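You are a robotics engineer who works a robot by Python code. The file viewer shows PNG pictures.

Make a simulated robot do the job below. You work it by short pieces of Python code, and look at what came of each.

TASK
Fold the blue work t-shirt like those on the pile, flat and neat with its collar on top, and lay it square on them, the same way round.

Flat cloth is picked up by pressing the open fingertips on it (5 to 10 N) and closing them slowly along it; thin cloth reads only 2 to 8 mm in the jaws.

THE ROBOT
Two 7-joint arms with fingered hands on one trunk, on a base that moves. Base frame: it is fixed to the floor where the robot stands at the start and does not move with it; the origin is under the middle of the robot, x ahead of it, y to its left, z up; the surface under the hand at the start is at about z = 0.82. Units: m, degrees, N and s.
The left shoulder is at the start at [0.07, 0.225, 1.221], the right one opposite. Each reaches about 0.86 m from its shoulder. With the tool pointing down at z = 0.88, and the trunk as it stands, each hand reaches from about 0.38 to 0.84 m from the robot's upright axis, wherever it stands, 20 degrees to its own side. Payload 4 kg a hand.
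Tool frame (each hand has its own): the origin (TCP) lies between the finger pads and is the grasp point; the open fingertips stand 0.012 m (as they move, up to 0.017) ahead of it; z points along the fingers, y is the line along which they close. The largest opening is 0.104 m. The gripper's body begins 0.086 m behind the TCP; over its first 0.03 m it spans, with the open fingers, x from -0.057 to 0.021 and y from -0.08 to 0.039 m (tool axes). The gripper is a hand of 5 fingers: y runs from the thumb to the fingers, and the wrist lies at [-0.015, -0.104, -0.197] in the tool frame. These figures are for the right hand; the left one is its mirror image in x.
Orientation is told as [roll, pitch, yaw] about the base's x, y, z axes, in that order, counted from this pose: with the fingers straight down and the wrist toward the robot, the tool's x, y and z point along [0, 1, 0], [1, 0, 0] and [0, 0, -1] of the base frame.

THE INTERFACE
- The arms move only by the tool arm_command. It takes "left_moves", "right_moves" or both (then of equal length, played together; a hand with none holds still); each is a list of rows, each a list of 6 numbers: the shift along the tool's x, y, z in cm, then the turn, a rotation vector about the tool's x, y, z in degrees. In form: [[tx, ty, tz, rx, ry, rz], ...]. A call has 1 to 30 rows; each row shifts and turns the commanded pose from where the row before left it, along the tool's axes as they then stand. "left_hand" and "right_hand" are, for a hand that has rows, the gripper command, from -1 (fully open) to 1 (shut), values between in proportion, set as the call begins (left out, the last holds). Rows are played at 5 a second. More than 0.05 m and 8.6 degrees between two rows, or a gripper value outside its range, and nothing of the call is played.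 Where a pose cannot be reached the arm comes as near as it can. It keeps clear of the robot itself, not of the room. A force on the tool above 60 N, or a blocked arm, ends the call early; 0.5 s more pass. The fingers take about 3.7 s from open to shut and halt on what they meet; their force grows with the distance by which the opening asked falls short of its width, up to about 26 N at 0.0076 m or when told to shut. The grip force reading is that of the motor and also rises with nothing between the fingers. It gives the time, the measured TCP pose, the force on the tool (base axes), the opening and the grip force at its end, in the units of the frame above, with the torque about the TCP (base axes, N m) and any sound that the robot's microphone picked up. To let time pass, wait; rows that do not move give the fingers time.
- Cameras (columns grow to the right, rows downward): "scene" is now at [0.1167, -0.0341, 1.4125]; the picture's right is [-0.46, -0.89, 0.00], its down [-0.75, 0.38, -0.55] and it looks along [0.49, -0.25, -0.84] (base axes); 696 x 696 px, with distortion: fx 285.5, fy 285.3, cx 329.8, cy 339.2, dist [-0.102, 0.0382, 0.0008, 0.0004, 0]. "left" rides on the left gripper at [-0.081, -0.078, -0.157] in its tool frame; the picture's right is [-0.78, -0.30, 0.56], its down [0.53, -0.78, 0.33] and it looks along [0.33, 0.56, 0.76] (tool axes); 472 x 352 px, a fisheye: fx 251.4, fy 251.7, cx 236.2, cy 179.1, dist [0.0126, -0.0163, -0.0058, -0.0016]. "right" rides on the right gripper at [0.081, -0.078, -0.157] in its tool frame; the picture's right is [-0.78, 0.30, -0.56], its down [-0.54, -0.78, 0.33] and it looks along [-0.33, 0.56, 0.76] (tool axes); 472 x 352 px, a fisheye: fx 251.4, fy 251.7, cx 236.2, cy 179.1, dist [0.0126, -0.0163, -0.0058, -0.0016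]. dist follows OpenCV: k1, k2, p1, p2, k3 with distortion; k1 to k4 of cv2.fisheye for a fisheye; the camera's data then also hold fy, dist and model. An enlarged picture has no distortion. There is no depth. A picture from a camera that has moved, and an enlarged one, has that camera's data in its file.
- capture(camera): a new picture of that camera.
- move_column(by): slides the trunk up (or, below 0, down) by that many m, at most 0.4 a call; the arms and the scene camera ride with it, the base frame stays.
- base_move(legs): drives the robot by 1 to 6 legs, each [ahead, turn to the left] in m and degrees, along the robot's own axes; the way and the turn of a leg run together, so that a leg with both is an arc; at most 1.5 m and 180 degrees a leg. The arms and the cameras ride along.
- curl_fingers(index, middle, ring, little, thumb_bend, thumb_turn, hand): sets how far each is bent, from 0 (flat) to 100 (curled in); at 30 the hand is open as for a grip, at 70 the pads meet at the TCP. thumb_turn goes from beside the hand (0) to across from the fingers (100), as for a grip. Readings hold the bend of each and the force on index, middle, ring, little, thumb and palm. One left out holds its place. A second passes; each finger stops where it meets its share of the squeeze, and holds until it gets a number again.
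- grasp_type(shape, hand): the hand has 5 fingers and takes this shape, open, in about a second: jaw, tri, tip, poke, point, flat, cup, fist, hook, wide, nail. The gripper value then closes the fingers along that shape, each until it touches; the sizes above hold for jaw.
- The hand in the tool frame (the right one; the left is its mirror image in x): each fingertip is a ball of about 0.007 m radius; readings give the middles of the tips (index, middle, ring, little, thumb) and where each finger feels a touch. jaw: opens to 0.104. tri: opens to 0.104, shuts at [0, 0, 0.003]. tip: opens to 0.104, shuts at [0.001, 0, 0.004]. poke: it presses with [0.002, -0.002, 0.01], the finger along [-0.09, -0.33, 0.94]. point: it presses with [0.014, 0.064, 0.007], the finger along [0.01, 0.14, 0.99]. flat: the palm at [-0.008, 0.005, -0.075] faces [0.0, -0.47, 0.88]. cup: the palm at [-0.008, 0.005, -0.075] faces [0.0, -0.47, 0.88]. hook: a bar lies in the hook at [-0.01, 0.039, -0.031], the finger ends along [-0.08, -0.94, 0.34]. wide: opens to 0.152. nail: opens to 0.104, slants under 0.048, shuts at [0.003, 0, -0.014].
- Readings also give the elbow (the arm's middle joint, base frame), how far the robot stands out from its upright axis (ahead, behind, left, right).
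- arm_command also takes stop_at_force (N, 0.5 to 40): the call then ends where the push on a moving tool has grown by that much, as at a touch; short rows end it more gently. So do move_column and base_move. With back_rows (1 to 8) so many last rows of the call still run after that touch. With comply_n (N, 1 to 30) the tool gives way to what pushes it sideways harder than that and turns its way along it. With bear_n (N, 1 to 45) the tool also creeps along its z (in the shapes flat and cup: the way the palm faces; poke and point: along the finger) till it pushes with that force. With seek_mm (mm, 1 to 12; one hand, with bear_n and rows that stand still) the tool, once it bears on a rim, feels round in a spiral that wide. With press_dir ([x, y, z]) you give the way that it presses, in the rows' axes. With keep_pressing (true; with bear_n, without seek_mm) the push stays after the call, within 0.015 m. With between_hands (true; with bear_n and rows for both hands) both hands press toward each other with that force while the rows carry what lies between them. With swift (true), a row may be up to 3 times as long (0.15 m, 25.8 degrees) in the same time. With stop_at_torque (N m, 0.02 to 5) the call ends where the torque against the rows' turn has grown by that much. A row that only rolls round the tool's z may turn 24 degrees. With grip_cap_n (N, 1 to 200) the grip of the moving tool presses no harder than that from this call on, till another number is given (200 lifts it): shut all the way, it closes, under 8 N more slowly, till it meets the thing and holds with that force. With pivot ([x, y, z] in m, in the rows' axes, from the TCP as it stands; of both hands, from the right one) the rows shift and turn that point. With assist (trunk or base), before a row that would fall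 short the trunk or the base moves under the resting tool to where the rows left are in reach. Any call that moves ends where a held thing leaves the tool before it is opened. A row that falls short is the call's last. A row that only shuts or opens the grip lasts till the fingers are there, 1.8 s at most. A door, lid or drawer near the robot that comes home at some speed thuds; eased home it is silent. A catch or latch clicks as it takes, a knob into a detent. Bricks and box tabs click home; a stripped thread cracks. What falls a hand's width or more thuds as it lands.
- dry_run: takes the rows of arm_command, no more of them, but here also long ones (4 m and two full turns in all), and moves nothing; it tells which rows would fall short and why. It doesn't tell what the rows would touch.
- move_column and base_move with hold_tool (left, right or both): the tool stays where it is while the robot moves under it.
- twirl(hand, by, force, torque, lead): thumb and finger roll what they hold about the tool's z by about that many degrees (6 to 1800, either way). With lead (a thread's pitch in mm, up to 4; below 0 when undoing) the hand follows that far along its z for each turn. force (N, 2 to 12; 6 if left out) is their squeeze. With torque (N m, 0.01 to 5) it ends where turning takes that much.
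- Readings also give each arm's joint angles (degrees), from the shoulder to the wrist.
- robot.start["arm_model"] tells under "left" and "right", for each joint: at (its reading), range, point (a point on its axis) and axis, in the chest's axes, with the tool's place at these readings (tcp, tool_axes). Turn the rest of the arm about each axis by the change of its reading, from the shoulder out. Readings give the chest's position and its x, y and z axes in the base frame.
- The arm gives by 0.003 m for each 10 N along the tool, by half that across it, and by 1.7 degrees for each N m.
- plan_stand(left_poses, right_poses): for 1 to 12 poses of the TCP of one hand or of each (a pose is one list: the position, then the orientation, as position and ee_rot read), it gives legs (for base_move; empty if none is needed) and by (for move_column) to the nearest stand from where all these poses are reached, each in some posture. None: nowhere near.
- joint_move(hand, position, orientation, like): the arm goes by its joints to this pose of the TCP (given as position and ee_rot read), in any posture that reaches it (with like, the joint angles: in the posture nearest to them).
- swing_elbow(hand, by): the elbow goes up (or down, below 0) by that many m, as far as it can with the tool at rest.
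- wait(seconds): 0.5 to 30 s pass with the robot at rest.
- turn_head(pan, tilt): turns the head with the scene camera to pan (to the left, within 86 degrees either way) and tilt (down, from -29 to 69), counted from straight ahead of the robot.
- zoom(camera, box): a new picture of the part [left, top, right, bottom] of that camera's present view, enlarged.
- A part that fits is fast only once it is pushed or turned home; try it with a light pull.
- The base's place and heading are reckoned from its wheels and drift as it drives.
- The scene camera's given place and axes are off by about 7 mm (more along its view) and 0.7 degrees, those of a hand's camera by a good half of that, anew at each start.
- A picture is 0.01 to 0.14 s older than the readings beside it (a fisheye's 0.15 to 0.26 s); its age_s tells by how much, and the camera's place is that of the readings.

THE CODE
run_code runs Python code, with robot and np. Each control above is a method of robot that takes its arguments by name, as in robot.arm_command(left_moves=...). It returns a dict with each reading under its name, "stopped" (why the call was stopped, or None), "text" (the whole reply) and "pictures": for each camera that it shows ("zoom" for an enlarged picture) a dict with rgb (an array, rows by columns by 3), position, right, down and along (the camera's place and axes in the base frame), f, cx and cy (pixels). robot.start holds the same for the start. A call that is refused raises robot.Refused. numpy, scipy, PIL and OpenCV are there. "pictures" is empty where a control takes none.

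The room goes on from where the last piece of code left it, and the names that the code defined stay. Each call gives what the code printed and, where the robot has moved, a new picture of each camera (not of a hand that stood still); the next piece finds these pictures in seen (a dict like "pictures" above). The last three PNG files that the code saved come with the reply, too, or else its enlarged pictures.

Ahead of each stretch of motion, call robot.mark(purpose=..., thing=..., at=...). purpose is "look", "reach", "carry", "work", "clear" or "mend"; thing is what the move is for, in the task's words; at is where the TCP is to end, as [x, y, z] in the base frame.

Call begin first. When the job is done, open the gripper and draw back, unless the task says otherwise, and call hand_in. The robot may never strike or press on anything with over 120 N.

Request:
begin()

```text
The code runs in /workdir/runs/start0.
clock: 0.0
left_position: [0.6277, 0.0127, 1.1112]
left_ee_rot: [0.1, 0.1, 0.0]
left_force: [0.0, 0.0, 0.0]
left_torque: [0.0, 0.0, 0.0]
left_opening: 0.1037
left_grasp_force: 0.1
left_shape: jaw
left_bend: [30.0, 30.0, 30.0, 30.0, 30.0, 97.0]
left_finger forces: [0.0, 0.1, 0.0, 0.0, 0.0, 0.0]
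left_fingertips: [[-0.0063, 0.0577, 0.003], [0.0114, 0.0591, 0.0044], [0.0276, 0.0598, 0.0], [0.0436, 0.0569, -0.0188], [-0.0001, -0.0592, 0.0025]]
left_joint angles: [80.4, 12.1, -60.3, 84.1, 42.8, -97.9, 56.2]
left_elbow: [0.393, 0.277, 1.177]
right_position: [0.4528, -0.4168, 1.0385]
right_ee_rot: [0.0, 0.0, 0.0]
right_force: [0.0, 0.0, 0.0]
right_torque: [0.0, 0.0, 0.0]
right_opening: 0.1037
right_grasp_force: 0.0
right_shape: jaw
right_bend: [30.0, 30.0, 30.0, 30.0, 30.0, 97.0]
right_finger forces: [0.1, 0.0, 0.1, 0.1, 0.0, 0.0]
right_fingertips: [[0.0055, 0.0579, 0.0032], [-0.0118, 0.0586, 0.0036], [-0.0273, 0.0591, -0.0005], [-0.043, 0.057, -0.0192], [0.0002, -0.059, 0.0027]]
right_joint angles: [-6.8, 132.9, -21.1, 121.7, 84.8, -14.2, 46.3]
right_elbow: [0.115, -0.472, 1.437]
trunk travel left (down, up): [-0.716, 0.224]
robot x, y, heading: [0.0008, 0.0017, 0.0]
stands out: [0.7, 0.27, 0.35, 0.54]
chest position: [0.0002, -0.0001, 1.2212]
chest axes: [[1.0, 0.0, -0.0002], [0.0, 1.0, 0.0001], [0.0002, -0.0001, 1.0]]
head pan, tilt: [-27.1, 56.9]
at 0 s; pictures: scene, right, left
```

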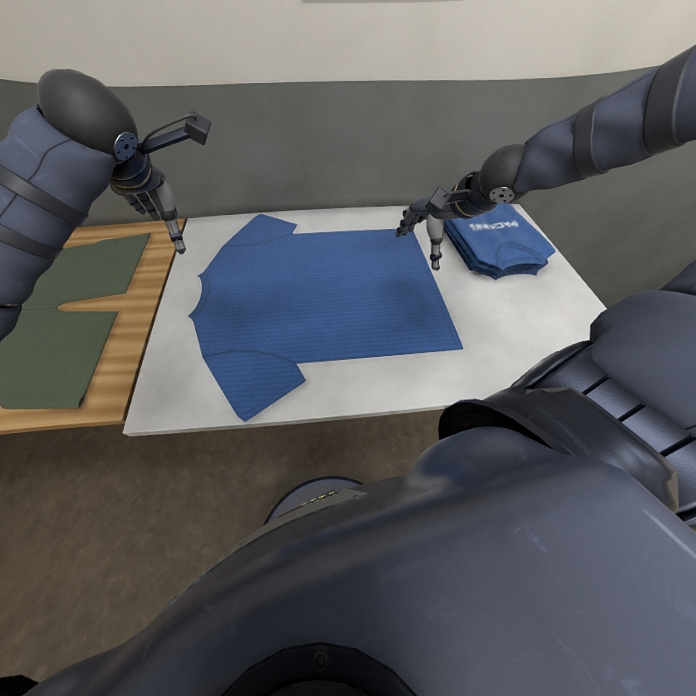

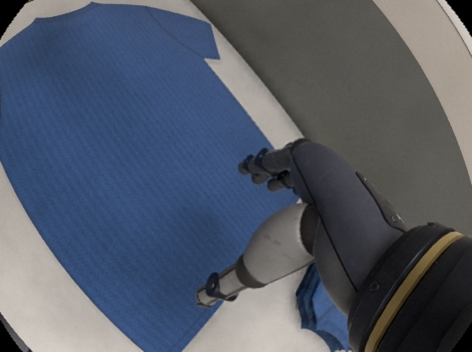

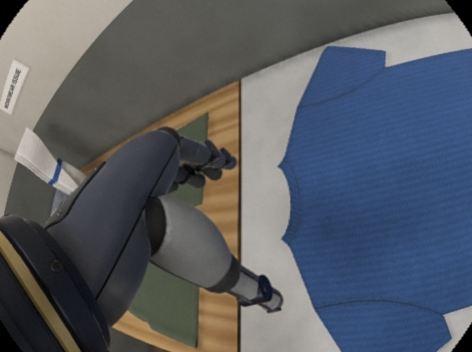

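```python
import cv2, json
from PIL import Image
print(robot.start.keys())
for k,v in robot.start['pictures'].items():
    print(k, {kk:(vv if kk!='rgb' else vv.shape) for kk,vv in v.items()})
print(robot.start['arm_model'])
z1=robot.zoom(camera='scene', box=[430,180,570,320])
z2=robot.zoom(camera='scene', box=[160,160,500,500])
for z in (z1,z2):
    print({kk:(vv if kk!='rgb' else vv.shape) for kk,vv in z['pictures']['zoom'].items()})
```

```text
dict_keys(['stopped', 'text', 'clock', 'left_position', 'left_ee_rot', 'left_force', 'left_torque', 'left_opening', 'left_grasp_force', 'left_shape', 'left_bend', 'left_finger forces', 'left_fingertips', 'left_joint angles', 'left_elbow', 'right_position', 'right_ee_rot', 'right_force', 'right_torque', 'right_opening', 'right_grasp_force', 'right_shape', 'right_bend', 'right_finger forces', 'right_fingertips', 'right_joint angles', 'right_elbow', 'trunk travel left (down, up)', 'robot x, y, heading', 'stands out', 'chest position', 'chest axes', 'head pan, tilt', 'pictures', 'arm_model'])
scene {'position': array([ 0.1167, -0.0341,  1.4125]), 'right': array([-0.4553, -0.8903,  0.    ]), 'down': array([-0.7461,  0.3815, -0.5457]), 'along': array([ 0.4858, -0.2485, -0.838 ]), 'f': 285.5, 'cx': 329.8, 'cy': 339.2, 'fy': 285.3, 'dist': array([-0.102 ,  0.0382,  0.0008,  0.0004,  0.    ]), 'model': 'radial', 'age_s': 0.13, 'rgb': (696, 696, 3)}
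right {'position': array([ 0.3747, -0.3358,  1.1957]), 'right': array([ 0.2966, -0.7763,  0.5563]), 'down': array([-0.776 , -0.5355, -0.3334]), 'along': array([ 0.5566, -0.3328, -0.7612]), 'f': 251.4, 'cx': 236.2, 'cy': 179.1, 'fy': 251.7, 'dist': array([ 0.0126, -0.0163, -0.0058, -0.0016]), 'model': 'fisheye', 'age_s': 0.24, 'rgb': (352, 472, 3)}
left {'position': array([ 0.5506, -0.0685,  1.267 ]), 'right': array([-0.2963, -0.775 , -0.5583]), 'down': array([-0.7776,  0.5351, -0.3301]), 'along': array([ 0.5546,  0.3363, -0.7612]), 'f': 251.4, 'cx': 236.2, 'cy': 179.1, 'fy': 251.7, 'dist': array([ 0.0126, -0.0163, -0.0058, -0.0016]), 'model': 'fisheye', 'age_s': 0.243, 'rgb': (352, 472, 3)}
{'left': {'at': [80.44, 12.05, -60.31, 84.11, 42.77, -97.86, 56.18], 'range': [[-66.0, 170.0], [-23.0, 147.0], [-147.0, 147.0], [2.0, 144.0], [-164.0, 164.0], [-115.0, 115.0], [-172.0, 172.0]], 'point': [[0.0698, 0.1551, 0.0001], [0.0698, 0.2251, 0.0001], [0.1653, 0.2458, -0.016], [0.3933, 0.277, -0.0443], [0.4475, 0.2012, -0.0049], [0.5231, 0.0276, 0.0877], [0.5561, 0.0277, 0.0438]], 'axis': [[0.0, -1.0, 0.0001], [0.1658, 0.0001, 0.9862], [-0.9644, -0.2088, 0.1622], [-0.0421, -0.4845, -0.8738], [-0.3586, 0.8236, -0.4394], [-0.6642, -0.5559, -0.4999], [-0.6007, -0.0012, 0.7995]], 'slides': [False, False, False, False, False, False, False], 'tcp': [0.6272, 0.0129, -0.1097], 'tool_axes': [[-0.0001, 1.0, 0.0014], [1.0, 0.0001, -0.0014], [-0.0014, 0.0014, -1.0]]}, 'right': {'at': [-6.82, 132.9, -21.1, 121.75, 84.75, -14.16, 46.29], 'range': [[-66.0, 170.0], [-23.0, 147.0], [-147.0, 147.0], [2.0, 144.0], [-164.0, 164.0], [-115.0, 115.0], [-172.0, 172.0]], 'point': [[0.0698, -0.1549, 0.0001], [0.0698, -0.2249, 0.0001], [0.0778, -0.2974, 0.067], [0.1143, -0.4715, 0.2157], [0.1964, -0.469, 0.1566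], [0.3479, -0.4317, 0.0149], [0.381, -0.4317, -0.029]], 'axis': [[0.0, -1.0, 0.0001], [-0.993, 0.0, 0.1185], [0.0807, -0.7325, 0.676], [0.4384, 0.6351, 0.6359], [0.7187, 0.1771, -0.6723], [0.5775, -0.6906, 0.4354], [0.6022, 0.0002, -0.7983]], 'slides': [False, False, False, False, False, False, False], 'tcp': [0.4524, -0.4166, -0.1823], 'tool_axes': [[-0.0006, 1.0, -0.0002], [1.0, 0.0006, 0.0005], [0.0005, -0.0002, -1.0]]}}
{'position': array([ 0.1167, -0.0341,  1.4125]), 'right': array([-0.4553, -0.8903,  0.    ]), 'down': array([-0.7461,  0.3815, -0.5457]), 'along': array([ 0.4858, -0.2485, -0.838 ]), 'f': 1274.0, 'cx': -452.7, 'cy': 773.1, 'age_s': 0.13, 'rgb': (696, 696, 3)}
{'position': array([ 0.1167, -0.0341,  1.4125]), 'right': array([-0.4553, -0.8903,  0.    ]), 'down': array([-0.7461,  0.3815, -0.5457]), 'along': array([ 0.4858, -0.2485, -0.838 ]), 'f': 549.2, 'cx': 347.9, 'cy': 368.2, 'age_s': 0.13, 'rgb': (696, 696, 3)}
at 0 s; pictures: 002_zoom.png, 003_zoom.png
```

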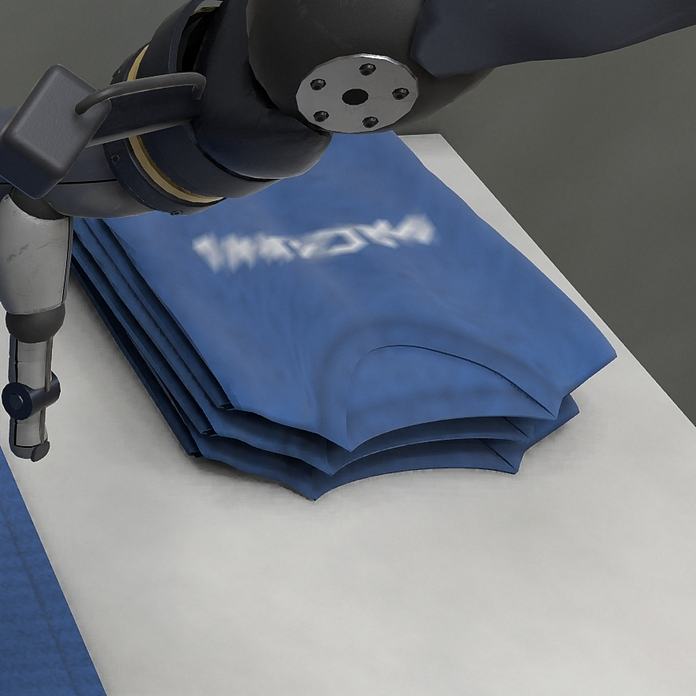

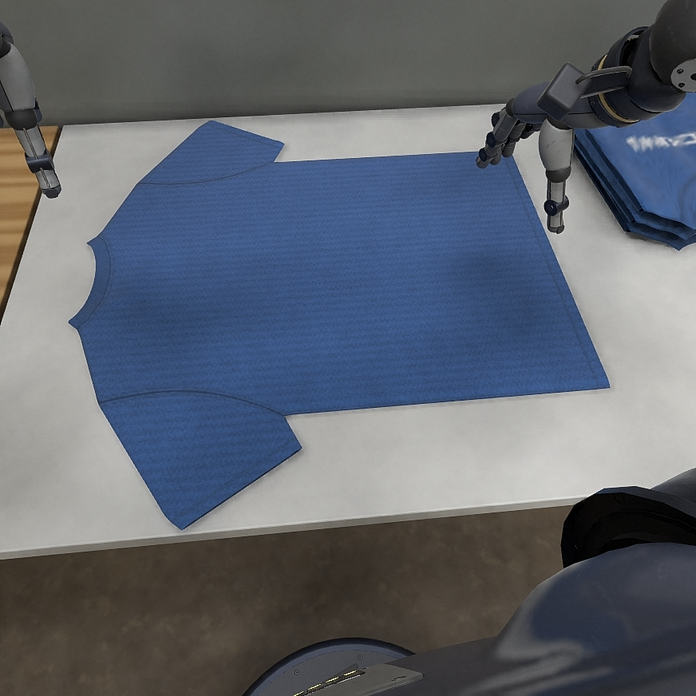

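```python
def proj(cam,P):
    P=np.asarray(P,float); d=P-cam['position']
    x=d@cam['right']; y=d@cam['down']; z=d@cam['along']
    fy=cam.get('fy',cam['f']); m=cam.get('model')
    if m=='fisheye':
        r=np.hypot(x,y); th=np.arctan2(r,z); k=cam['dist']
        td=th*(1+k[0]*th**2+k[1]*th**4+k[2]*th**6+k[3]*th**8)
        s=td/np.maximum(r,1e-9); u=x*s; v=y*s
        bad=th>1.35
    else:
        bad=z<=0.01
        z=np.maximum(z,0.01); u=x/z; v=y/z
        if m=='radial':
            k1,k2,p1,p2,k3=cam['dist']; r2=u*u+v*v
            g=1+k1*r2+k2*r2*r2+k3*r2**3
            u,v=u*g+2*p1*u*v+p2*(r2+2*u*u), v*g+p1*(r2+2*v*v)+2*p2*u*v
    U=cam['f']*u+cam['cx']; V=fy*v+cam['cy']
    U=np.where(bad,-1e4,U);V=np.where(bad,-1e4,V)
    return np.stack([U,V],-1)
def ray(cam,uv):
    fy=cam.get('fy',cam['f']); m=cam.get('model')
    K=np.array([[cam['f'],0,cam['cx']],[0,fy,cam['cy']],[0,0,1]])
    p=np.array(uv,float).reshape(1,1,2)
    if m=='fisheye': n=cv2.fisheye.undistortPoints(p,K,np.array(cam['dist'],float)).ravel()
    elif m=='radial': n=cv2.undistortPointsIter(p,K,np.array(cam['dist'],float),None,None,(3,100,1e-9)).ravel()
    else: n=np.array([(uv[0]-cam['cx'])/cam['f'],(uv[1]-cam['cy'])/fy])
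    d=n[0]*cam['right']+n[1]*cam['down']+cam['along']
    return d/np.linalg.norm(d)
def hit(cam,uv,z=0.82):
    d=ray(cam,uv); t=(z-cam['position'][2])/d[2]; return cam['position']+t*d
def tri(obs):
    A=np.zeros((3,3));b=np.zeros(3)
    for cam,uv in obs:
        d=ray(cam,uv);M=np.eye(3)-np.outer(d,d);A+=M;b+=M@cam['position']
    p=np.linalg.solve(A,b)
    return p,[float(np.linalg.norm(np.cross(p-c['position'],ray(c,uv)))) for c,uv in obs]
def top(cam,x0=0.0,x1=1.1,y0=-1.2,y1=0.3,z=0.82,ppm=700,name=None,grid=0.1):
    # picture: up=+x, right=-y
    W=int((y1-y0)*ppm);H=int((x1-x0)*ppm)
    yy=y1-(np.arange(W)+.5)/ppm; xx=x1-(np.arange(H)+.5)/ppm
    X,Y=np.meshgrid(xx,yy,indexing='ij')
    uv=proj(cam,np.stack([X,Y,np.full_like(X,z)],-1)).astype(np.float32)
    im=cv2.remap(np.ascontiguousarray(cam['rgb']),uv[...,0],uv[...,1],cv2.INTER_CUBIC)
    if grid:
        o=im.copy()
        for x in np.arange(np.ceil(x0/grid)*grid,x1,grid):
            r=int((x1-x)*ppm);cv2.line(o,(0,r),(W,r),(255,255,0),1);cv2.putText(im,'%.2f'%x,(2,r-2),0,0.4,(255,0,0),1);cv2.putText(o,'%.2f'%x,(2,r-2),0,0.4,(255,0,0),1)
        for y in np.arange(np.ceil(y0/grid)*grid,y1,grid):
            c=int((y1-y)*ppm);cv2.line(o,(c,0),(c,H),(255,255,0),1);cv2.putText(im,'%.2f'%y,(c+2,12),0,0.4,(255,0,0),1);cv2.putText(o,'%.2f'%y,(c+2,12),0,0.4,(255,0,0),1)
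        im=cv2.addWeighted(im,0.7,o,0.3,0)
    if name: Image.fromarray(im).save(name)
    return im
S0=robot.start['pictures']
top(S0['scene'],name='t_scene.png'); top(S0['right'],name='t_right.png'); top(S0['left'],name='t_left.png')
```

```text
at 0 s; pictures: t_scene.png, t_right.png, t_left.png
```

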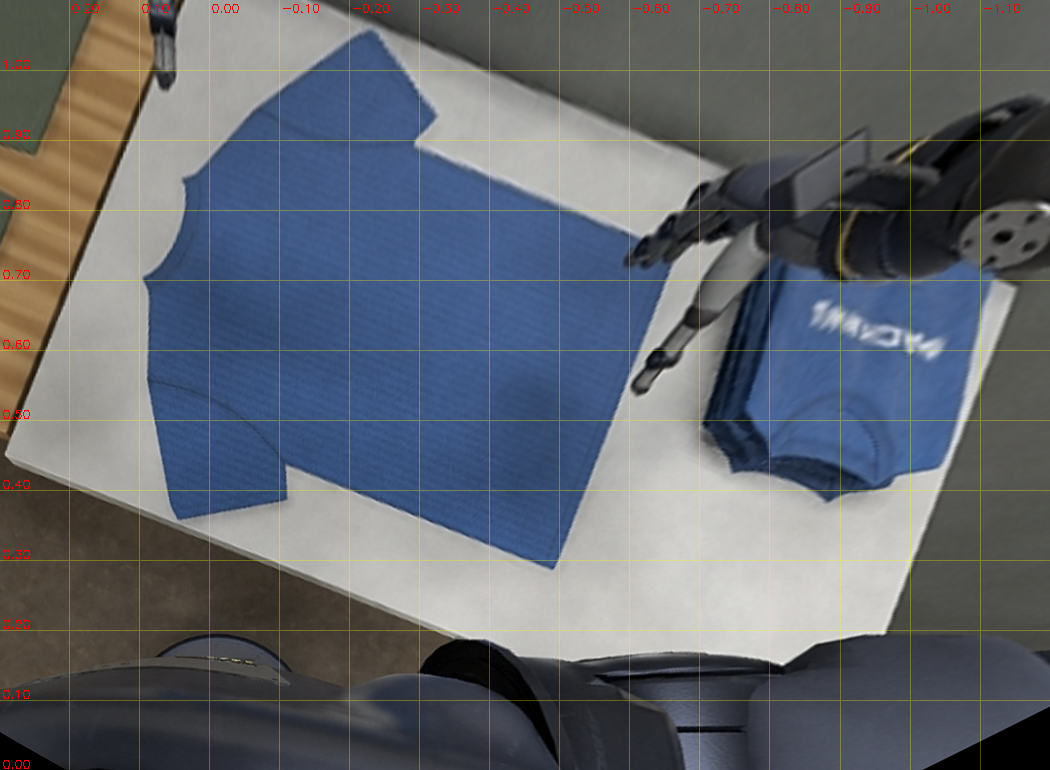

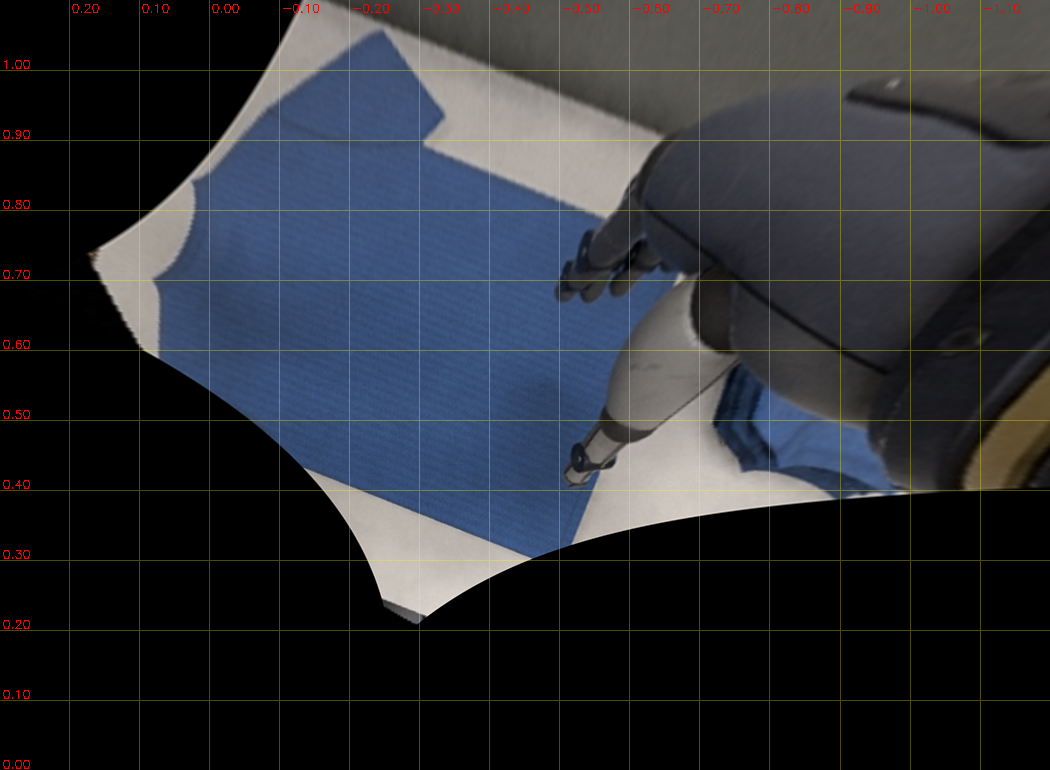

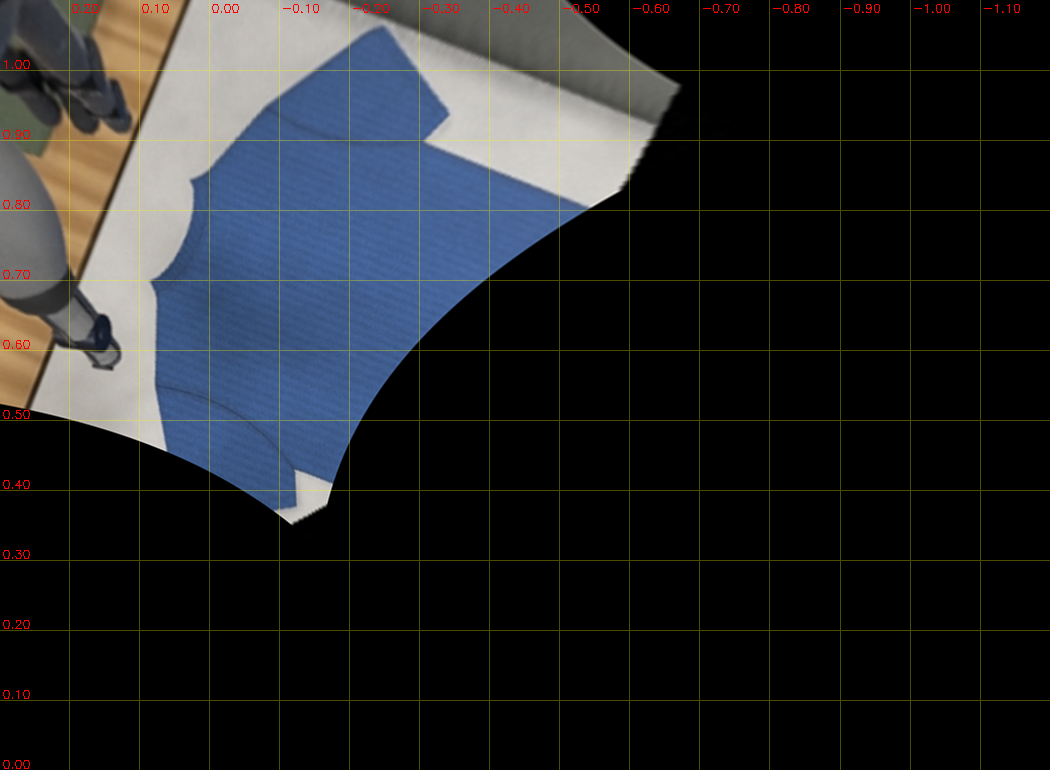

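```python
zs={}
for n,b in dict(a=[170,200,330,360],b=[180,300,340,460],c=[380,200,560,380],d=[230,420,430,620],e=[440,220,520,300]).items():
    zs[n]=robot.zoom(camera='scene',box=b)['pictures']['zoom']
Image.fromarray(np.hstack([zs['a']['rgb'],zs['b']['rgb']])).save('a.png')
Image.fromarray(np.hstack([zs['c']['rgb'],zs['e']['rgb']])).save('b.png')
Image.fromarray(zs['d']['rgb']).save('c.png')
```

```text
at 0 s; pictures: a.png, b.png, c.png
```

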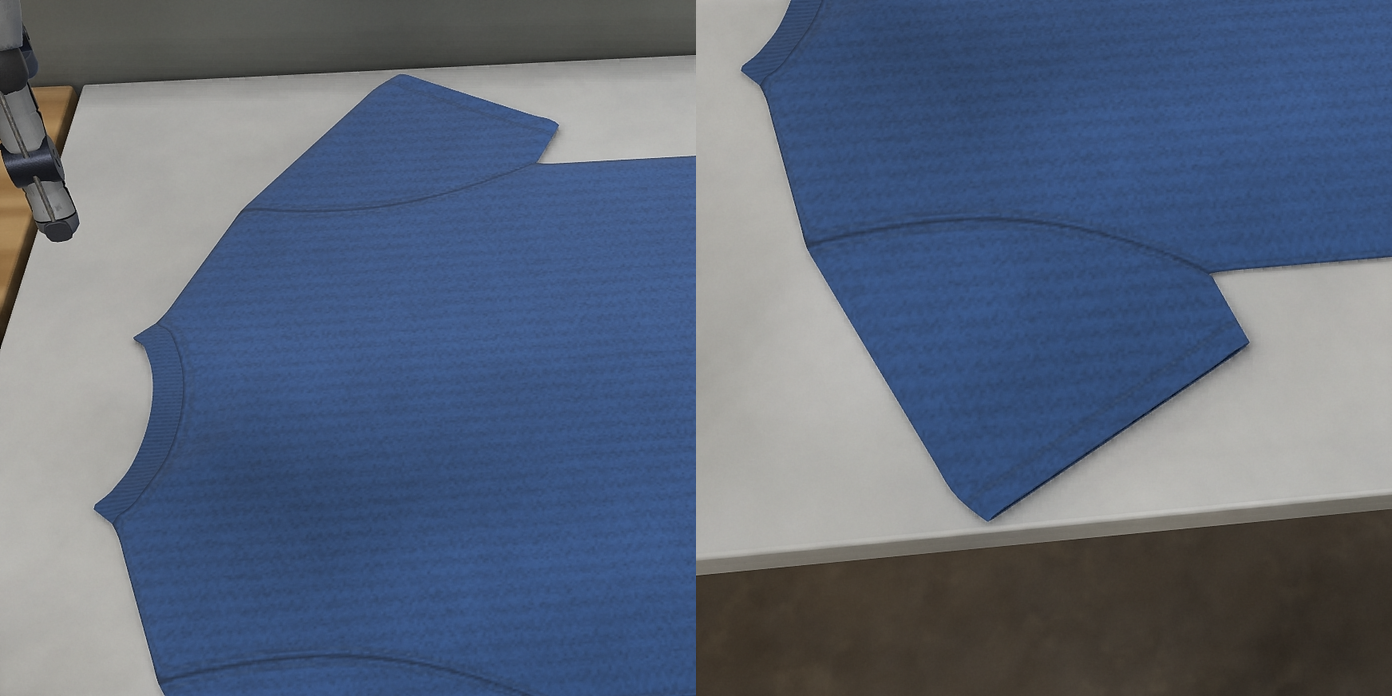

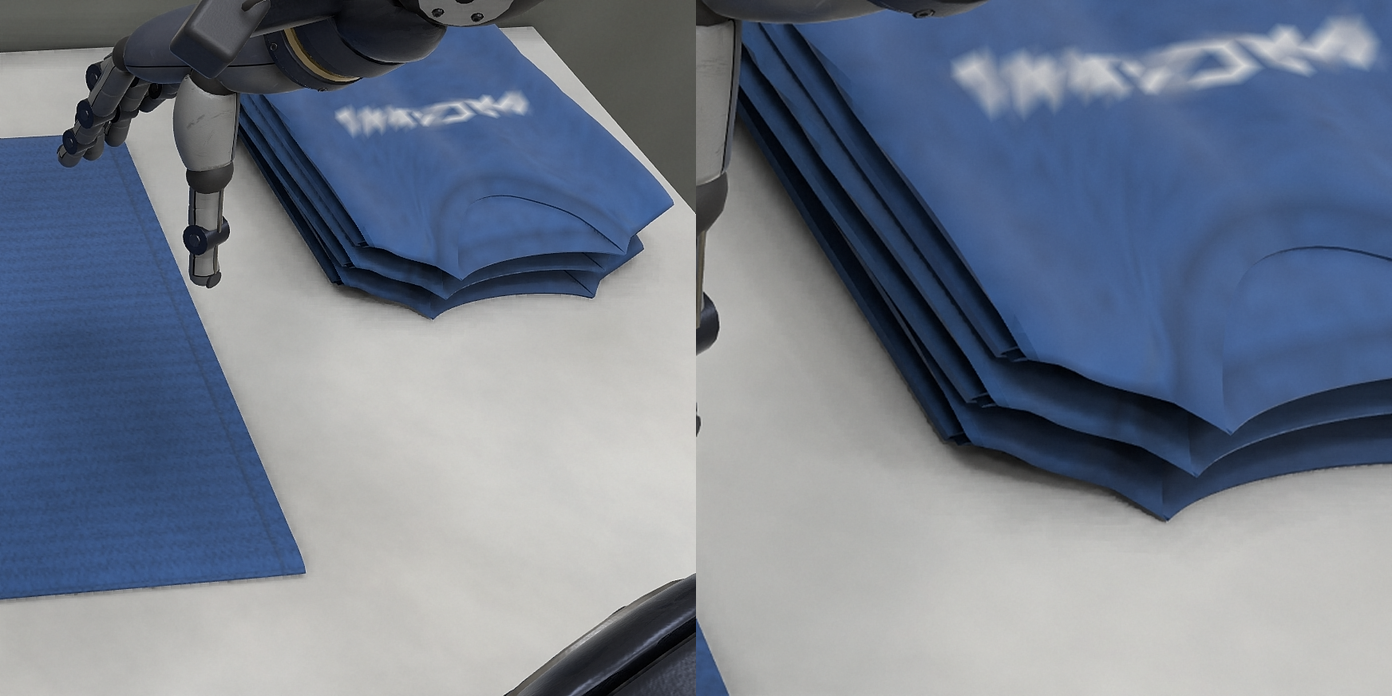

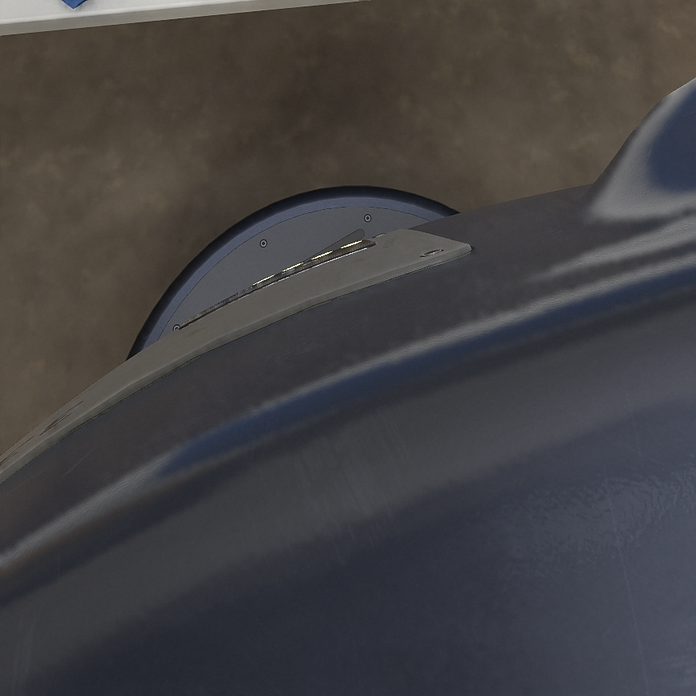

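```python
from scipy.spatial.transform import Rotation as Rot
z2c=z2['pictures']['zoom']; z1c=z1['pictures']['zoom']
a=hit(z2c,(0,552));b=hit(z2c,(585,496)); print(a,b,np.degrees(np.arctan2(*(a-b)[:2])))
a=hit(z2c,(62,125));b=hit(z2c,(500,104)); print(a,b,np.degrees(np.arctan2(*(a-b)[:2])))
TH=np.radians(-21.8)
def B2T(p):
    p=np.array(p,float);c,s=np.cos(TH),np.sin(TH);q=p.copy();q[...,0]=c*p[...,0]+s*p[...,1];q[...,1]=-s*p[...,0]+c*p[...,1];return q
def T2B(p):
    p=np.array(p,float);c,s=np.cos(TH),np.sin(TH);q=p.copy();q[...,0]=c*p[...,0]-s*p[...,1];q[...,1]=s*p[...,0]+c*p[...,1];return q
np.set_printoptions(precision=4,suppress=True,linewidth=160)
pts=dict(far_tip=('a',(402,74)),far_low=('a',(559,125)),far_pit=('a',(538,163)),far_sh=('a',(243,210)),far_col=('a',(134,338)),near_col=('a',(94,508)),
 near_sh=('b',(808-696,246)),near_tip=('b',(989-696,521)),near_low=('b',(1249-696,343)),near_pit=('b',(1211-696,272)),near_hem=('c',(305,573)),far_hem=('c',(125,135)),
 tab_fr=('c',(533,27)),tab_r=('c',(695,215)),tab_fl=('a',(84,85)),tab_n1=('b',(0,558)),tab_n2=('b',(695,492)))
for k,(n,uv) in pts.items(): print(k,B2T(hit(zs[n],uv,0.822)))
print('pile')
for k,uv,z in [('colL_bot',(316,500),.825),('colR_bot',(517,473),.825),('shL_bot',(196,458),.825),('shR_bot',(579,412),.835)]: print(k,B2T(hit(z1c,uv,z)))
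for z in (.86,.87,.88,.89):
    print(z,[B2T(hit(z1c,uv,z))[:2] for uv in [(350,451),(556,420),(235,408),(617,354),(395,133),(103,220)]])
sc=S0['scene']
for z in (0.1,0.2,0.3): print(hit(zs['d'],(345,186),z),hit(zs['d'],(130,355),z),hit(zs['d'],(215,232),z),hit(zs['d'],(455,212),z))
for z in (1.1,1.2,1.25): print('chest',hit(zs['d'],(280,270),z),hit(zs['d'],(500,200),z))
# triangulate table height
for nm,o in dict(far_tip=[(zs['a'],(402,74)),(S0['left'],(327,46)),(S0['right'],(212,25))],far_low=[(zs['a'],(559,125)),(S0['left'],(385,51)),(S0['right'],(219,59))],ncol=[(zs['a'],(94,508)),(S0['left'],(282,238)),(S0['right'],(34,18))]).items():
    print(nm,tri(o))
```

```text
[0.42119744 0.2231604  0.82      ] [ 0.18769015 -0.3681666   0.82      ] 21.54841481737701
[1.16311113 0.01163301 0.82      ] [ 0.85657565 -0.73275781  0.82      ] 22.381557283019728
far_tip [1.0623 0.1735 0.822 ]
far_low [0.9799 0.0434 0.822 ]
far_pit [0.9325 0.0613 0.822 ]
far_sh [0.8963 0.287  0.822 ]
far_col [0.7642 0.3472 0.822 ]
near_col [0.6131 0.3473 0.822 ]
near_sh [0.4806 0.2863 0.822 ]
near_tip [0.3133 0.1729 0.822 ]
near_low [0.3976 0.0401 0.822 ]
near_pit [0.4429 0.0593 0.822 ]
near_hem [ 0.4445 -0.348   0.822 ]
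far_hem [ 0.9232 -0.3481  0.822 ]
tab_fr [ 1.0596 -0.8116  0.822 ]
tab_r [ 0.7673 -0.8149  0.822 ]
tab_fl [1.0712 0.4383 0.822 ]
tab_n1 [0.3082 0.3138 0.822 ]
tab_n2 [ 0.3095 -0.0271  0.822 ]
pile
colL_bot [ 0.6642 -0.5323  0.825 ]
colR_bot [ 0.6757 -0.6726  0.825 ]
shL_bot [ 0.7083 -0.47    0.825 ]
shR_bot [ 0.7171 -0.7308  0.835 ]
0.86 [array([ 0.6705, -0.5386]), array([ 0.6855, -0.6803]), array([ 0.715 , -0.4827]), array([ 0.7423, -0.7533]), array([ 1.0042, -0.7248]), array([ 0.9165, -0.4646])]
0.87 [array([ 0.6606, -0.5286]), array([ 0.6753, -0.6677]), array([ 0.7042, -0.4738]), array([ 0.7311, -0.7395]), array([ 0.9882, -0.7115]), array([ 0.9021, -0.4559])]
0.88 [array([ 0.6507, -0.5187]), array([ 0.6651, -0.6552]), array([ 0.6935, -0.4648]), array([ 0.7198, -0.7256]), array([ 0.9722, -0.6982]), array([ 0.8877, -0.4473])]
0.89 [array([ 0.6407, -0.5087]), array([ 0.6549, -0.6427]), array([ 0.6827, -0.4559]), array([ 0.7086, -0.7118]), array([ 0.9563, -0.6848]), array([ 0.8733, -0.4387])]
[ 0.2604 -0.1037  0.1   ] [0.2145 0.209  0.1   ] [0.2887 0.0683 0.1   ] [ 0.1687 -0.2164  0.1   ]
[ 0.2494 -0.0984  0.2   ] [0.207  0.1905 0.2   ] [0.2756 0.0605 0.2   ] [ 0.1647 -0.2025  0.2   ]
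[ 0.2385 -0.0931  0.3   ] [0.1996 0.172  0.3   ] [0.2625 0.0527 0.3   ] [ 0.1607 -0.1886  0.3   ]
chest [ 0.1396 -0.0231  1.1   ] [ 0.1256 -0.0916  1.1   ]
chest [ 0.1322 -0.0266  1.2   ] [ 0.1227 -0.0732  1.2   ]
chest [ 0.1286 -0.0284  1.25  ] [ 0.1213 -0.064   1.25  ]
far_tip (array([ 1.0812, -0.2478,  0.8046]), [0.008069153855393727, 0.005669894297299368, 0.003152378282524482])
far_low (array([ 0.9329, -0.3335,  0.8201]), [0.00804162483012027, 0.00690169706918201, 0.0014506794900128624])
ncol (array([0.7022, 0.0905, 0.814 ]), [0.006184125939043922, 0.005681967065022081, 0.0005824972298367259])
at 0 s; pictures: none, as the robot has not moved
```

```python
R0=np.array([[0,1,0],[1,0,0],[0,0,-1.]]).T
def Rof(rpy): return Rot.from_euler('xyz',rpy,degrees=True).as_matrix()@R0
def rpyof(R): return Rot.from_matrix(R@R0.T).as_euler('xyz',degrees=True)
AM=robot.start['arm_model']
def fk(h,q,full=False):
    m=AM[h];T=np.eye(4);P=[]
    for i in range(7):
        a=np.array(m['axis'][i]);a/=np.linalg.norm(a);p=np.array(m['point'][i])
        P.append(T[:3,:3]@p+T[:3,3])
        R=Rot.from_rotvec(a*np.radians(q[i]-m['at'][i])).as_matrix()
        M=np.eye(4);M[:3,:3]=R;M[:3,3]=p-R@p;T=T@M
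    pos=T[:3,:3]@np.array(m['tcp'])+T[:3,3];R=T[:3,:3]@np.array(m['tool_axes']).T
    return (pos,R,np.array(P)) if full else (pos,R)
for h in ('left','right'):
    p,R,P=fk(h,AM[h]['at'],True);print(h,p,np.linalg.norm(np.diff(P,axis=0),axis=1), np.linalg.norm(P[3]-P[1]),np.linalg.norm(P[5]-P[3]),R.T@(P[5]-p))
def pose(u,v,z,yaw=0,pitch=0,roll=0): return list(T2B([u,v,z]))+[roll,pitch,yaw+np.degrees(TH)]
for L,Rr in [((.35,.15),(.47,-.32)),((.9,.15),(.82,-.32)),((.96,.15),(.90,-.32)),((1.02,.15),(.90,-.32)),((1.1,.15),(1.1,-.32))]:
    r=robot.plan_stand(left_poses=[pose(*L,.83)],right_poses=[pose(*Rr,.83)])
    print(L,Rr,r['text'])
```

```text
left [ 0.6272  0.0129 -0.1097] [0.07   0.099  0.2319 0.1012 0.2108 0.0549] 0.3306315471941539 0.3106000643914937 [ 0.015  -0.1044 -0.1972]
right [ 0.4524 -0.4166 -0.1823] [0.07   0.099  0.2319 0.1012 0.2108 0.055 ] 0.33056795065462713 0.3106020605211755 [-0.0151 -0.1044 -0.1972]
(0.35, 0.15) (0.47, -0.32) legs: []
by: 0.0
(0.9, 0.15) (0.82, -0.32) legs: [[0.0, -14.0], [0.3092, 0.0], [0.0, -1.0]]
by: 0.0
(0.96, 0.15) (0.9, -0.32) legs: [[0.0, -26.6], [0.3354, 0.0], [0.0, 11.6]]
by: 0.0
(1.02, 0.15) (0.9, -0.32) legs: [[0.0, -26.6], [0.3354, 0.0], [0.0, -3.4]]
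by: 0.0
(1.1, 0.15) (1.1, -0.32) legs: None
by: None
at 0 s; pictures: scene
```

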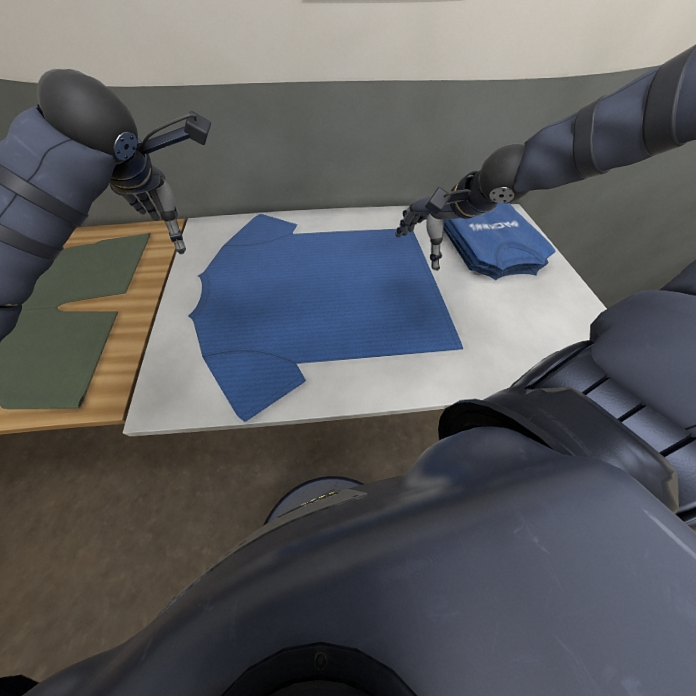

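```python
from scipy.optimize import least_squares
def RT(yaw=0,pitch=0,roll=0):
    # orientation given in the table frame -> base frame matrix
    return Rot.from_euler('z',TH).as_matrix()@Rof([roll,pitch,yaw])
def ik(h,pB,RB,stand,zc=1.221,q0=None,n=6,seed=0):
    # stand=(u,v,heading rel. table)
    hd=TH+np.radians(stand[2]);Rc=Rot.from_euler('z',hd).as_matrix();c=T2B([stand[0],stand[1],zc])
    p=Rc.T@(np.array(pB)-c);R=Rc.T@RB
    rg=np.array(AM[h]['range']);rng=np.random.default_rng(seed);best=None
    mid=rg.mean(1);half=(rg[:,1]-rg[:,0])/2
    def f(q):
        a,b=fk(h,q);return np.r_[(a-p)*100,Rot.from_matrix(b.T@R).as_rotvec()*20,0.03*((q-mid)/half)**3]
    for i in range(n):
        s=np.clip(q0,rg[:,0]+1,rg[:,1]-1) if (q0 is not None and i==0) else mid+half*rng.uniform(-.6,.6,7)
        r=least_squares(f,s,bounds=(rg[:,0],rg[:,1]),max_nfev=80)
        if best is None or r.cost<best.cost: best=r
    a,b,P=fk(h,best.x,True)
    return best.x,np.linalg.norm(a-p),B2T(P@Rc.T+c)
for st,ps in [((0,0,-15),[('left',.36,.15),('left',.80,.15),('right',.47,-.32),('right',.69,-.32)]),
              ((.18,-.048,-15),[('left',1.0,.13),('left',.58,.13),('right',.89,-.32),('right',.69,-.32)])]:
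    for h,u,v in ps:
        q,e,P=ik(h,T2B([u,v,.835]),RT(),st,n=3)
        print(st,h,u,v,q.round(0),round(e,4),'elbow',P[3])
```

```text
(0, 0, -15) left 0.36 0.15 [ -32.   -3.   -3.  144.  164.   76. -166.] 0.0055 elbow [-0.0313  0.2245  0.9312]
(0, 0, -15) left 0.8 0.15 [ 72.  34. -93.  48.  61. -41.  45.] 0.0 elbow [0.431  0.2917 1.1343]
(0, 0, -15) right 0.47 -0.32 [ 56.  51. -81. 106.  35. -53.  53.] 0.0 elbow [ 0.1252 -0.52    1.0995]
(0, 0, -15) right 0.69 -0.32 [ 69.  14. -82.  40.  65. -41.  17.] 0.0 elbow [ 0.2874 -0.3748  1.1095]
(0.18, -0.048, -15) left 1.0 0.13 [ 68.  31. -79.  37.  61. -41.  31.] 0.0 elbow [0.6093 0.2305 1.1168]
(0.18, -0.048, -15) left 0.58 0.13 [  94.  -23.  147.  139.  -14.  -78. -128.] 0.0174 elbow [ 0.5729 -0.0433  1.2268]
(0.18, -0.048, -15) right 0.89 -0.32 [ 68.   5. -73.  31.  57. -42.  15.] 0.0 elbow [ 0.4849 -0.3704  1.1018]
(0.18, -0.048, -15) right 0.69 -0.32 [ 54.  40. -76. 100.  33. -59.  52.] 0.0 elbow [ 0.3481 -0.5314  1.0711]
at 0 s; pictures: none, as the robot has not moved
```

```python
qL=AM['left']['at']
for st,ps in [((0,0,-15),[('left',.36,.165,-56),('left',.55,.165,-50),('left',.75,.165,-30),('left',.75,.165,-56),('left',.80,.165,-20)]),
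              ((0,0,-10),[('left',.36,.165,-56),('left',.75,.165,-30),('left',.80,.165,-20)]),
              ((.18,-.048,-15),[('left',1.0,.13,0),('left',1.02,.15,0),('left',1.0,.15,20),('left',.62,.15,0),('left',.62,.15,-30),('left',.58,.15,-45)])]:
    for h,u,v,yw in ps:
        q,e,P=ik(h,T2B([u,v,.835]),RT(yw),st,q0=qL,n=1)
        print(st,h,u,v,yw,q.round(0),round(e,4),'elbow',P[3])
```

```text
(0, 0, -15) left 0.36 0.165 -56 [  8.  87. -56. 137.  26. -28.  35.] 0.0 elbow [0.226  0.5128 1.1896]
(0, 0, -15) left 0.55 0.165 -50 [ 34.  69. -57. 106.  68. -39.  -1.] 0.0 elbow [0.2857 0.4689 1.1158]
(0, 0, -15) left 0.75 0.165 -30 [ 48.  39. -44.  60.  60. -51.  -9.] 0.0 elbow [0.3768 0.3379 1.0566]
(0, 0, -15) left 0.75 0.165 -56 [ 53.  33. -35.  42.  75. -62. -54.] 0.0 elbow [0.3979 0.3014 1.0636]
(0, 0, -15) left 0.8 0.165 -20 [ 57.  31. -47.  42.  57. -47.  -4.] 0.0 elbow [0.4085 0.289  1.0752]
(0, 0, -10) left 0.36 0.165 -56 [ 14.  79. -55. 135.  39. -35.  20.] 0.0 elbow [0.1923 0.5209 1.1486]
(0, 0, -10) left 0.75 0.165 -30 [ 54.  31. -47.  53.  60. -51. -12.] 0.0 elbow [0.3726 0.3247 1.06  ]
(0, 0, -10) left 0.8 0.165 -20 [ 63.  21. -50.  30.  59. -45. -11.] 0.0 elbow [0.4058 0.2648 1.089 ]
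(0.18, -0.048, -15) left 1.0 0.13 0 [ 60.  28. -52.  37.  43. -47.  24.] 0.0 elbow [0.5988 0.2201 1.0845]
(0.18, -0.048, -15) left 1.02 0.15 0 [ 66.  22. -47.  17.  47. -41.   9.] 0.0 elbow [0.6148 0.1814 1.1077]
(0.18, -0.048, -15) left 1.0 0.15 20 [ 62.  27. -55.  36.  31. -54.  50.] 0.0 elbow [0.6026 0.2106 1.0882]
(0.18, -0.048, -15) left 0.62 0.15 0 [ 14.  75. -55. 135.  12. -69.  87.] 0.0 elbow [0.4221 0.4459 1.1262]
(0.18, -0.048, -15) left 0.62 0.15 -30 [ 12.  84. -53. 130.  22. -39.  59.] 0.0 elbow [0.4117 0.4611 1.1746]
(0.18, -0.048, -15) left 0.58 0.15 -45 [  9.  90. -55. 132.  24. -27.  47.] 0.0 elbow [0.4047 0.4665 1.2056]
at 0 s; pictures: none, as the robot has not moved
```

```python
robot.mark(purpose='reach',thing='blue work t-shirt, near sleeve and hem corner',at=list(T2B([.36,.165,.84])))
last=robot.base_move(legs=[[0,-36.8]])
print(last['text'])
last=robot.turn_head(pan=5,tilt=52)
print(last['text'])
```

```text
clock: 2.3
left_position: [0.5096, -0.3672, 1.1114]
left_ee_rot: [0.1, 0.1, -37.0]
left_force: [-0.6, -0.5, 0.5]
left_torque: [0.03, -0.2, 0.04]
left_opening: 0.1037
left_grasp_force: 0.0
left_shape: jaw
left_bend: [30.0, 30.0, 30.0, 30.0, 30.0, 97.0]
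left_finger forces: [0.0, 0.1, 0.0, 0.0, 0.0, 0.1]
left_fingertips: [[-0.0063, 0.0577, 0.003], [0.0114, 0.0591, 0.0044], [0.0276, 0.0598, 0.0], [0.0436, 0.0569, -0.0188], [-0.0001, -0.0592, 0.0025]]
left_joint angles: [80.5, 12.0, -60.3, 84.1, 42.8, -97.9, 56.1]
left_elbow: [0.481, -0.016, 1.177]
right_position: [0.111, -0.6055, 1.0384]
right_ee_rot: [-0.1, 0.0, -36.9]
right_force: [1.1, -1.3, 0.7]
right_torque: [0.28, 0.3, 0.0]
right_opening: 0.1037
right_grasp_force: 0.0
right_shape: jaw
right_bend: [30.0, 30.0, 30.0, 30.0, 30.0, 97.0]
right_finger forces: [0.1, 0.1, 0.0, 0.0, 0.0, 0.0]
right_fingertips: [[0.0055, 0.0579, 0.0032], [-0.0118, 0.0586, 0.0036], [-0.0273, 0.0591, -0.0005], [-0.043, 0.057, -0.0192], [0.0002, -0.059, 0.0027]]
right_joint angles: [-6.8, 132.8, -21.1, 121.7, 84.8, -14.2, 46.1]
right_elbow: [-0.193, -0.446, 1.436]
trunk travel left (down, up): [-0.716, 0.224]
robot x, y, heading: [0.0045, 0.0021, -37.0]
stands out: [0.7, 0.27, 0.35, 0.54]
chest position: [0.0008, 0.0001, 1.2212]
chest axes: [[0.7986, -0.6019, -0.0004], [0.6019, 0.7986, -0.0005], [0.0006, 0.0002, 1.0]]
head pan, tilt: [-27.1, 56.9]
clock: 3.6
left_position: [0.509, -0.3674, 1.1116]
left_ee_rot: [0.1, 0.1, -37.0]
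left_force: [-0.4, 0.3, -0.4]
left_torque: [-0.11, -0.2, 0.01]
left_opening: 0.1037
left_grasp_force: 0.1
left_shape: jaw
left_bend: [30.0, 30.0, 30.0, 30.0, 30.0, 97.0]
left_finger forces: [0.0, 0.1, 0.0, 0.0, 0.1, 0.0]
left_fingertips: [[-0.0063, 0.0577, 0.003], [0.0114, 0.0591, 0.0044], [0.0276, 0.0598, 0.0], [0.0436, 0.0569, -0.0188], [-0.0001, -0.0592, 0.0025]]
left_joint angles: [80.5, 12.0, -60.3, 84.1, 42.8, -97.9, 56.1]
left_elbow: [0.481, -0.016, 1.177]
right_position: [0.1109, -0.6057, 1.0381]
right_ee_rot: [0.0, 0.0, -36.9]
right_force: [1.5, -0.7, -0.2]
right_torque: [0.21, 0.3, -0.07]
right_opening: 0.1037
right_grasp_force: 0.0
right_shape: jaw
right_bend: [30.0, 30.0, 30.0, 30.0, 30.0, 97.0]
right_finger forces: [0.0, 0.0, 0.1, 0.0, 0.0, 0.1]
right_fingertips: [[0.0055, 0.0579, 0.0032], [-0.0118, 0.0586, 0.0036], [-0.0273, 0.0591, -0.0005], [-0.043, 0.057, -0.0192], [0.0002, -0.059, 0.0027]]
right_joint angles: [-6.8, 132.8, -21.1, 121.7, 84.8, -14.1, 46.2]
right_elbow: [-0.192, -0.446, 1.436]
trunk travel left (down, up): [-0.716, 0.224]
robot x, y, heading: [0.0045, 0.0021, -37.0]
stands out: [0.7, 0.27, 0.35, 0.54]
chest position: [0.0, -0.0003, 1.2211]
chest axes: [[0.799, -0.6013, -0.0002], [0.6013, 0.799, 0.0002], [0.0, -0.0003, 1.0]]
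head pan, tilt: [5.1, 51.9]
at 4 s; pictures: scene, right, left
```

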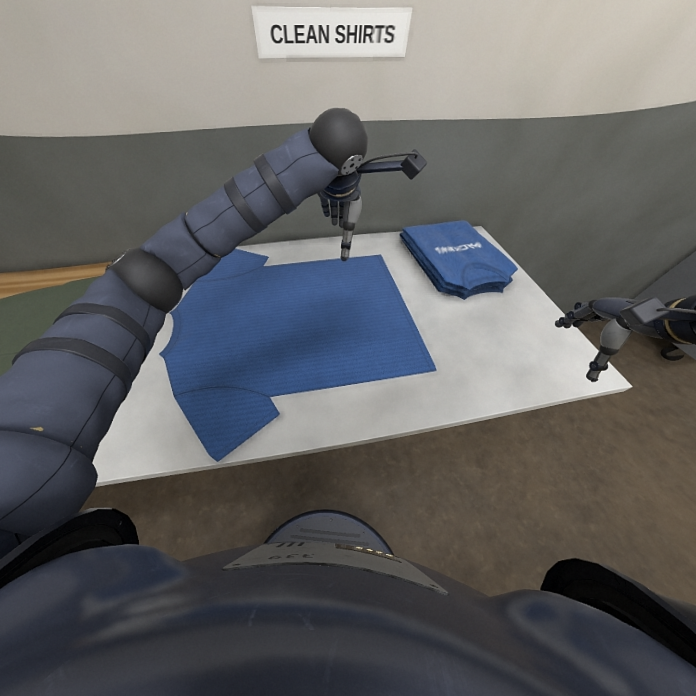

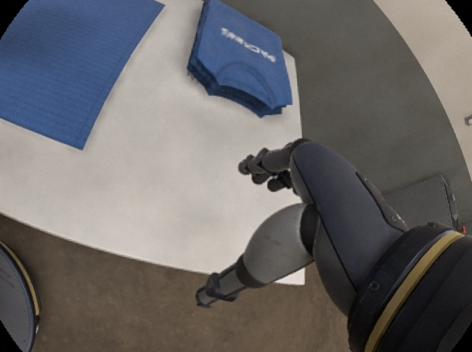

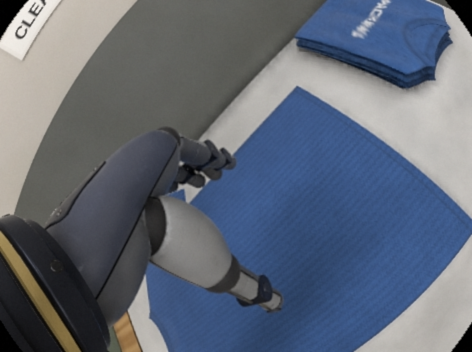

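```python
S1=dict(seen)
def Z(cam,box): return robot.zoom(camera=cam,box=box)['pictures']['zoom']
pz={'s':Z('scene',[395,195,525,325]),'r':Z('right',[175,0,305,130]),'l':Z('left',[290,0,460,170])}
for k in pz: Image.fromarray(pz[k]['rgb']).save('p_%s.png'%k)
```

```text
at 4 s; pictures: p_s.png, p_r.png, p_l.png
```

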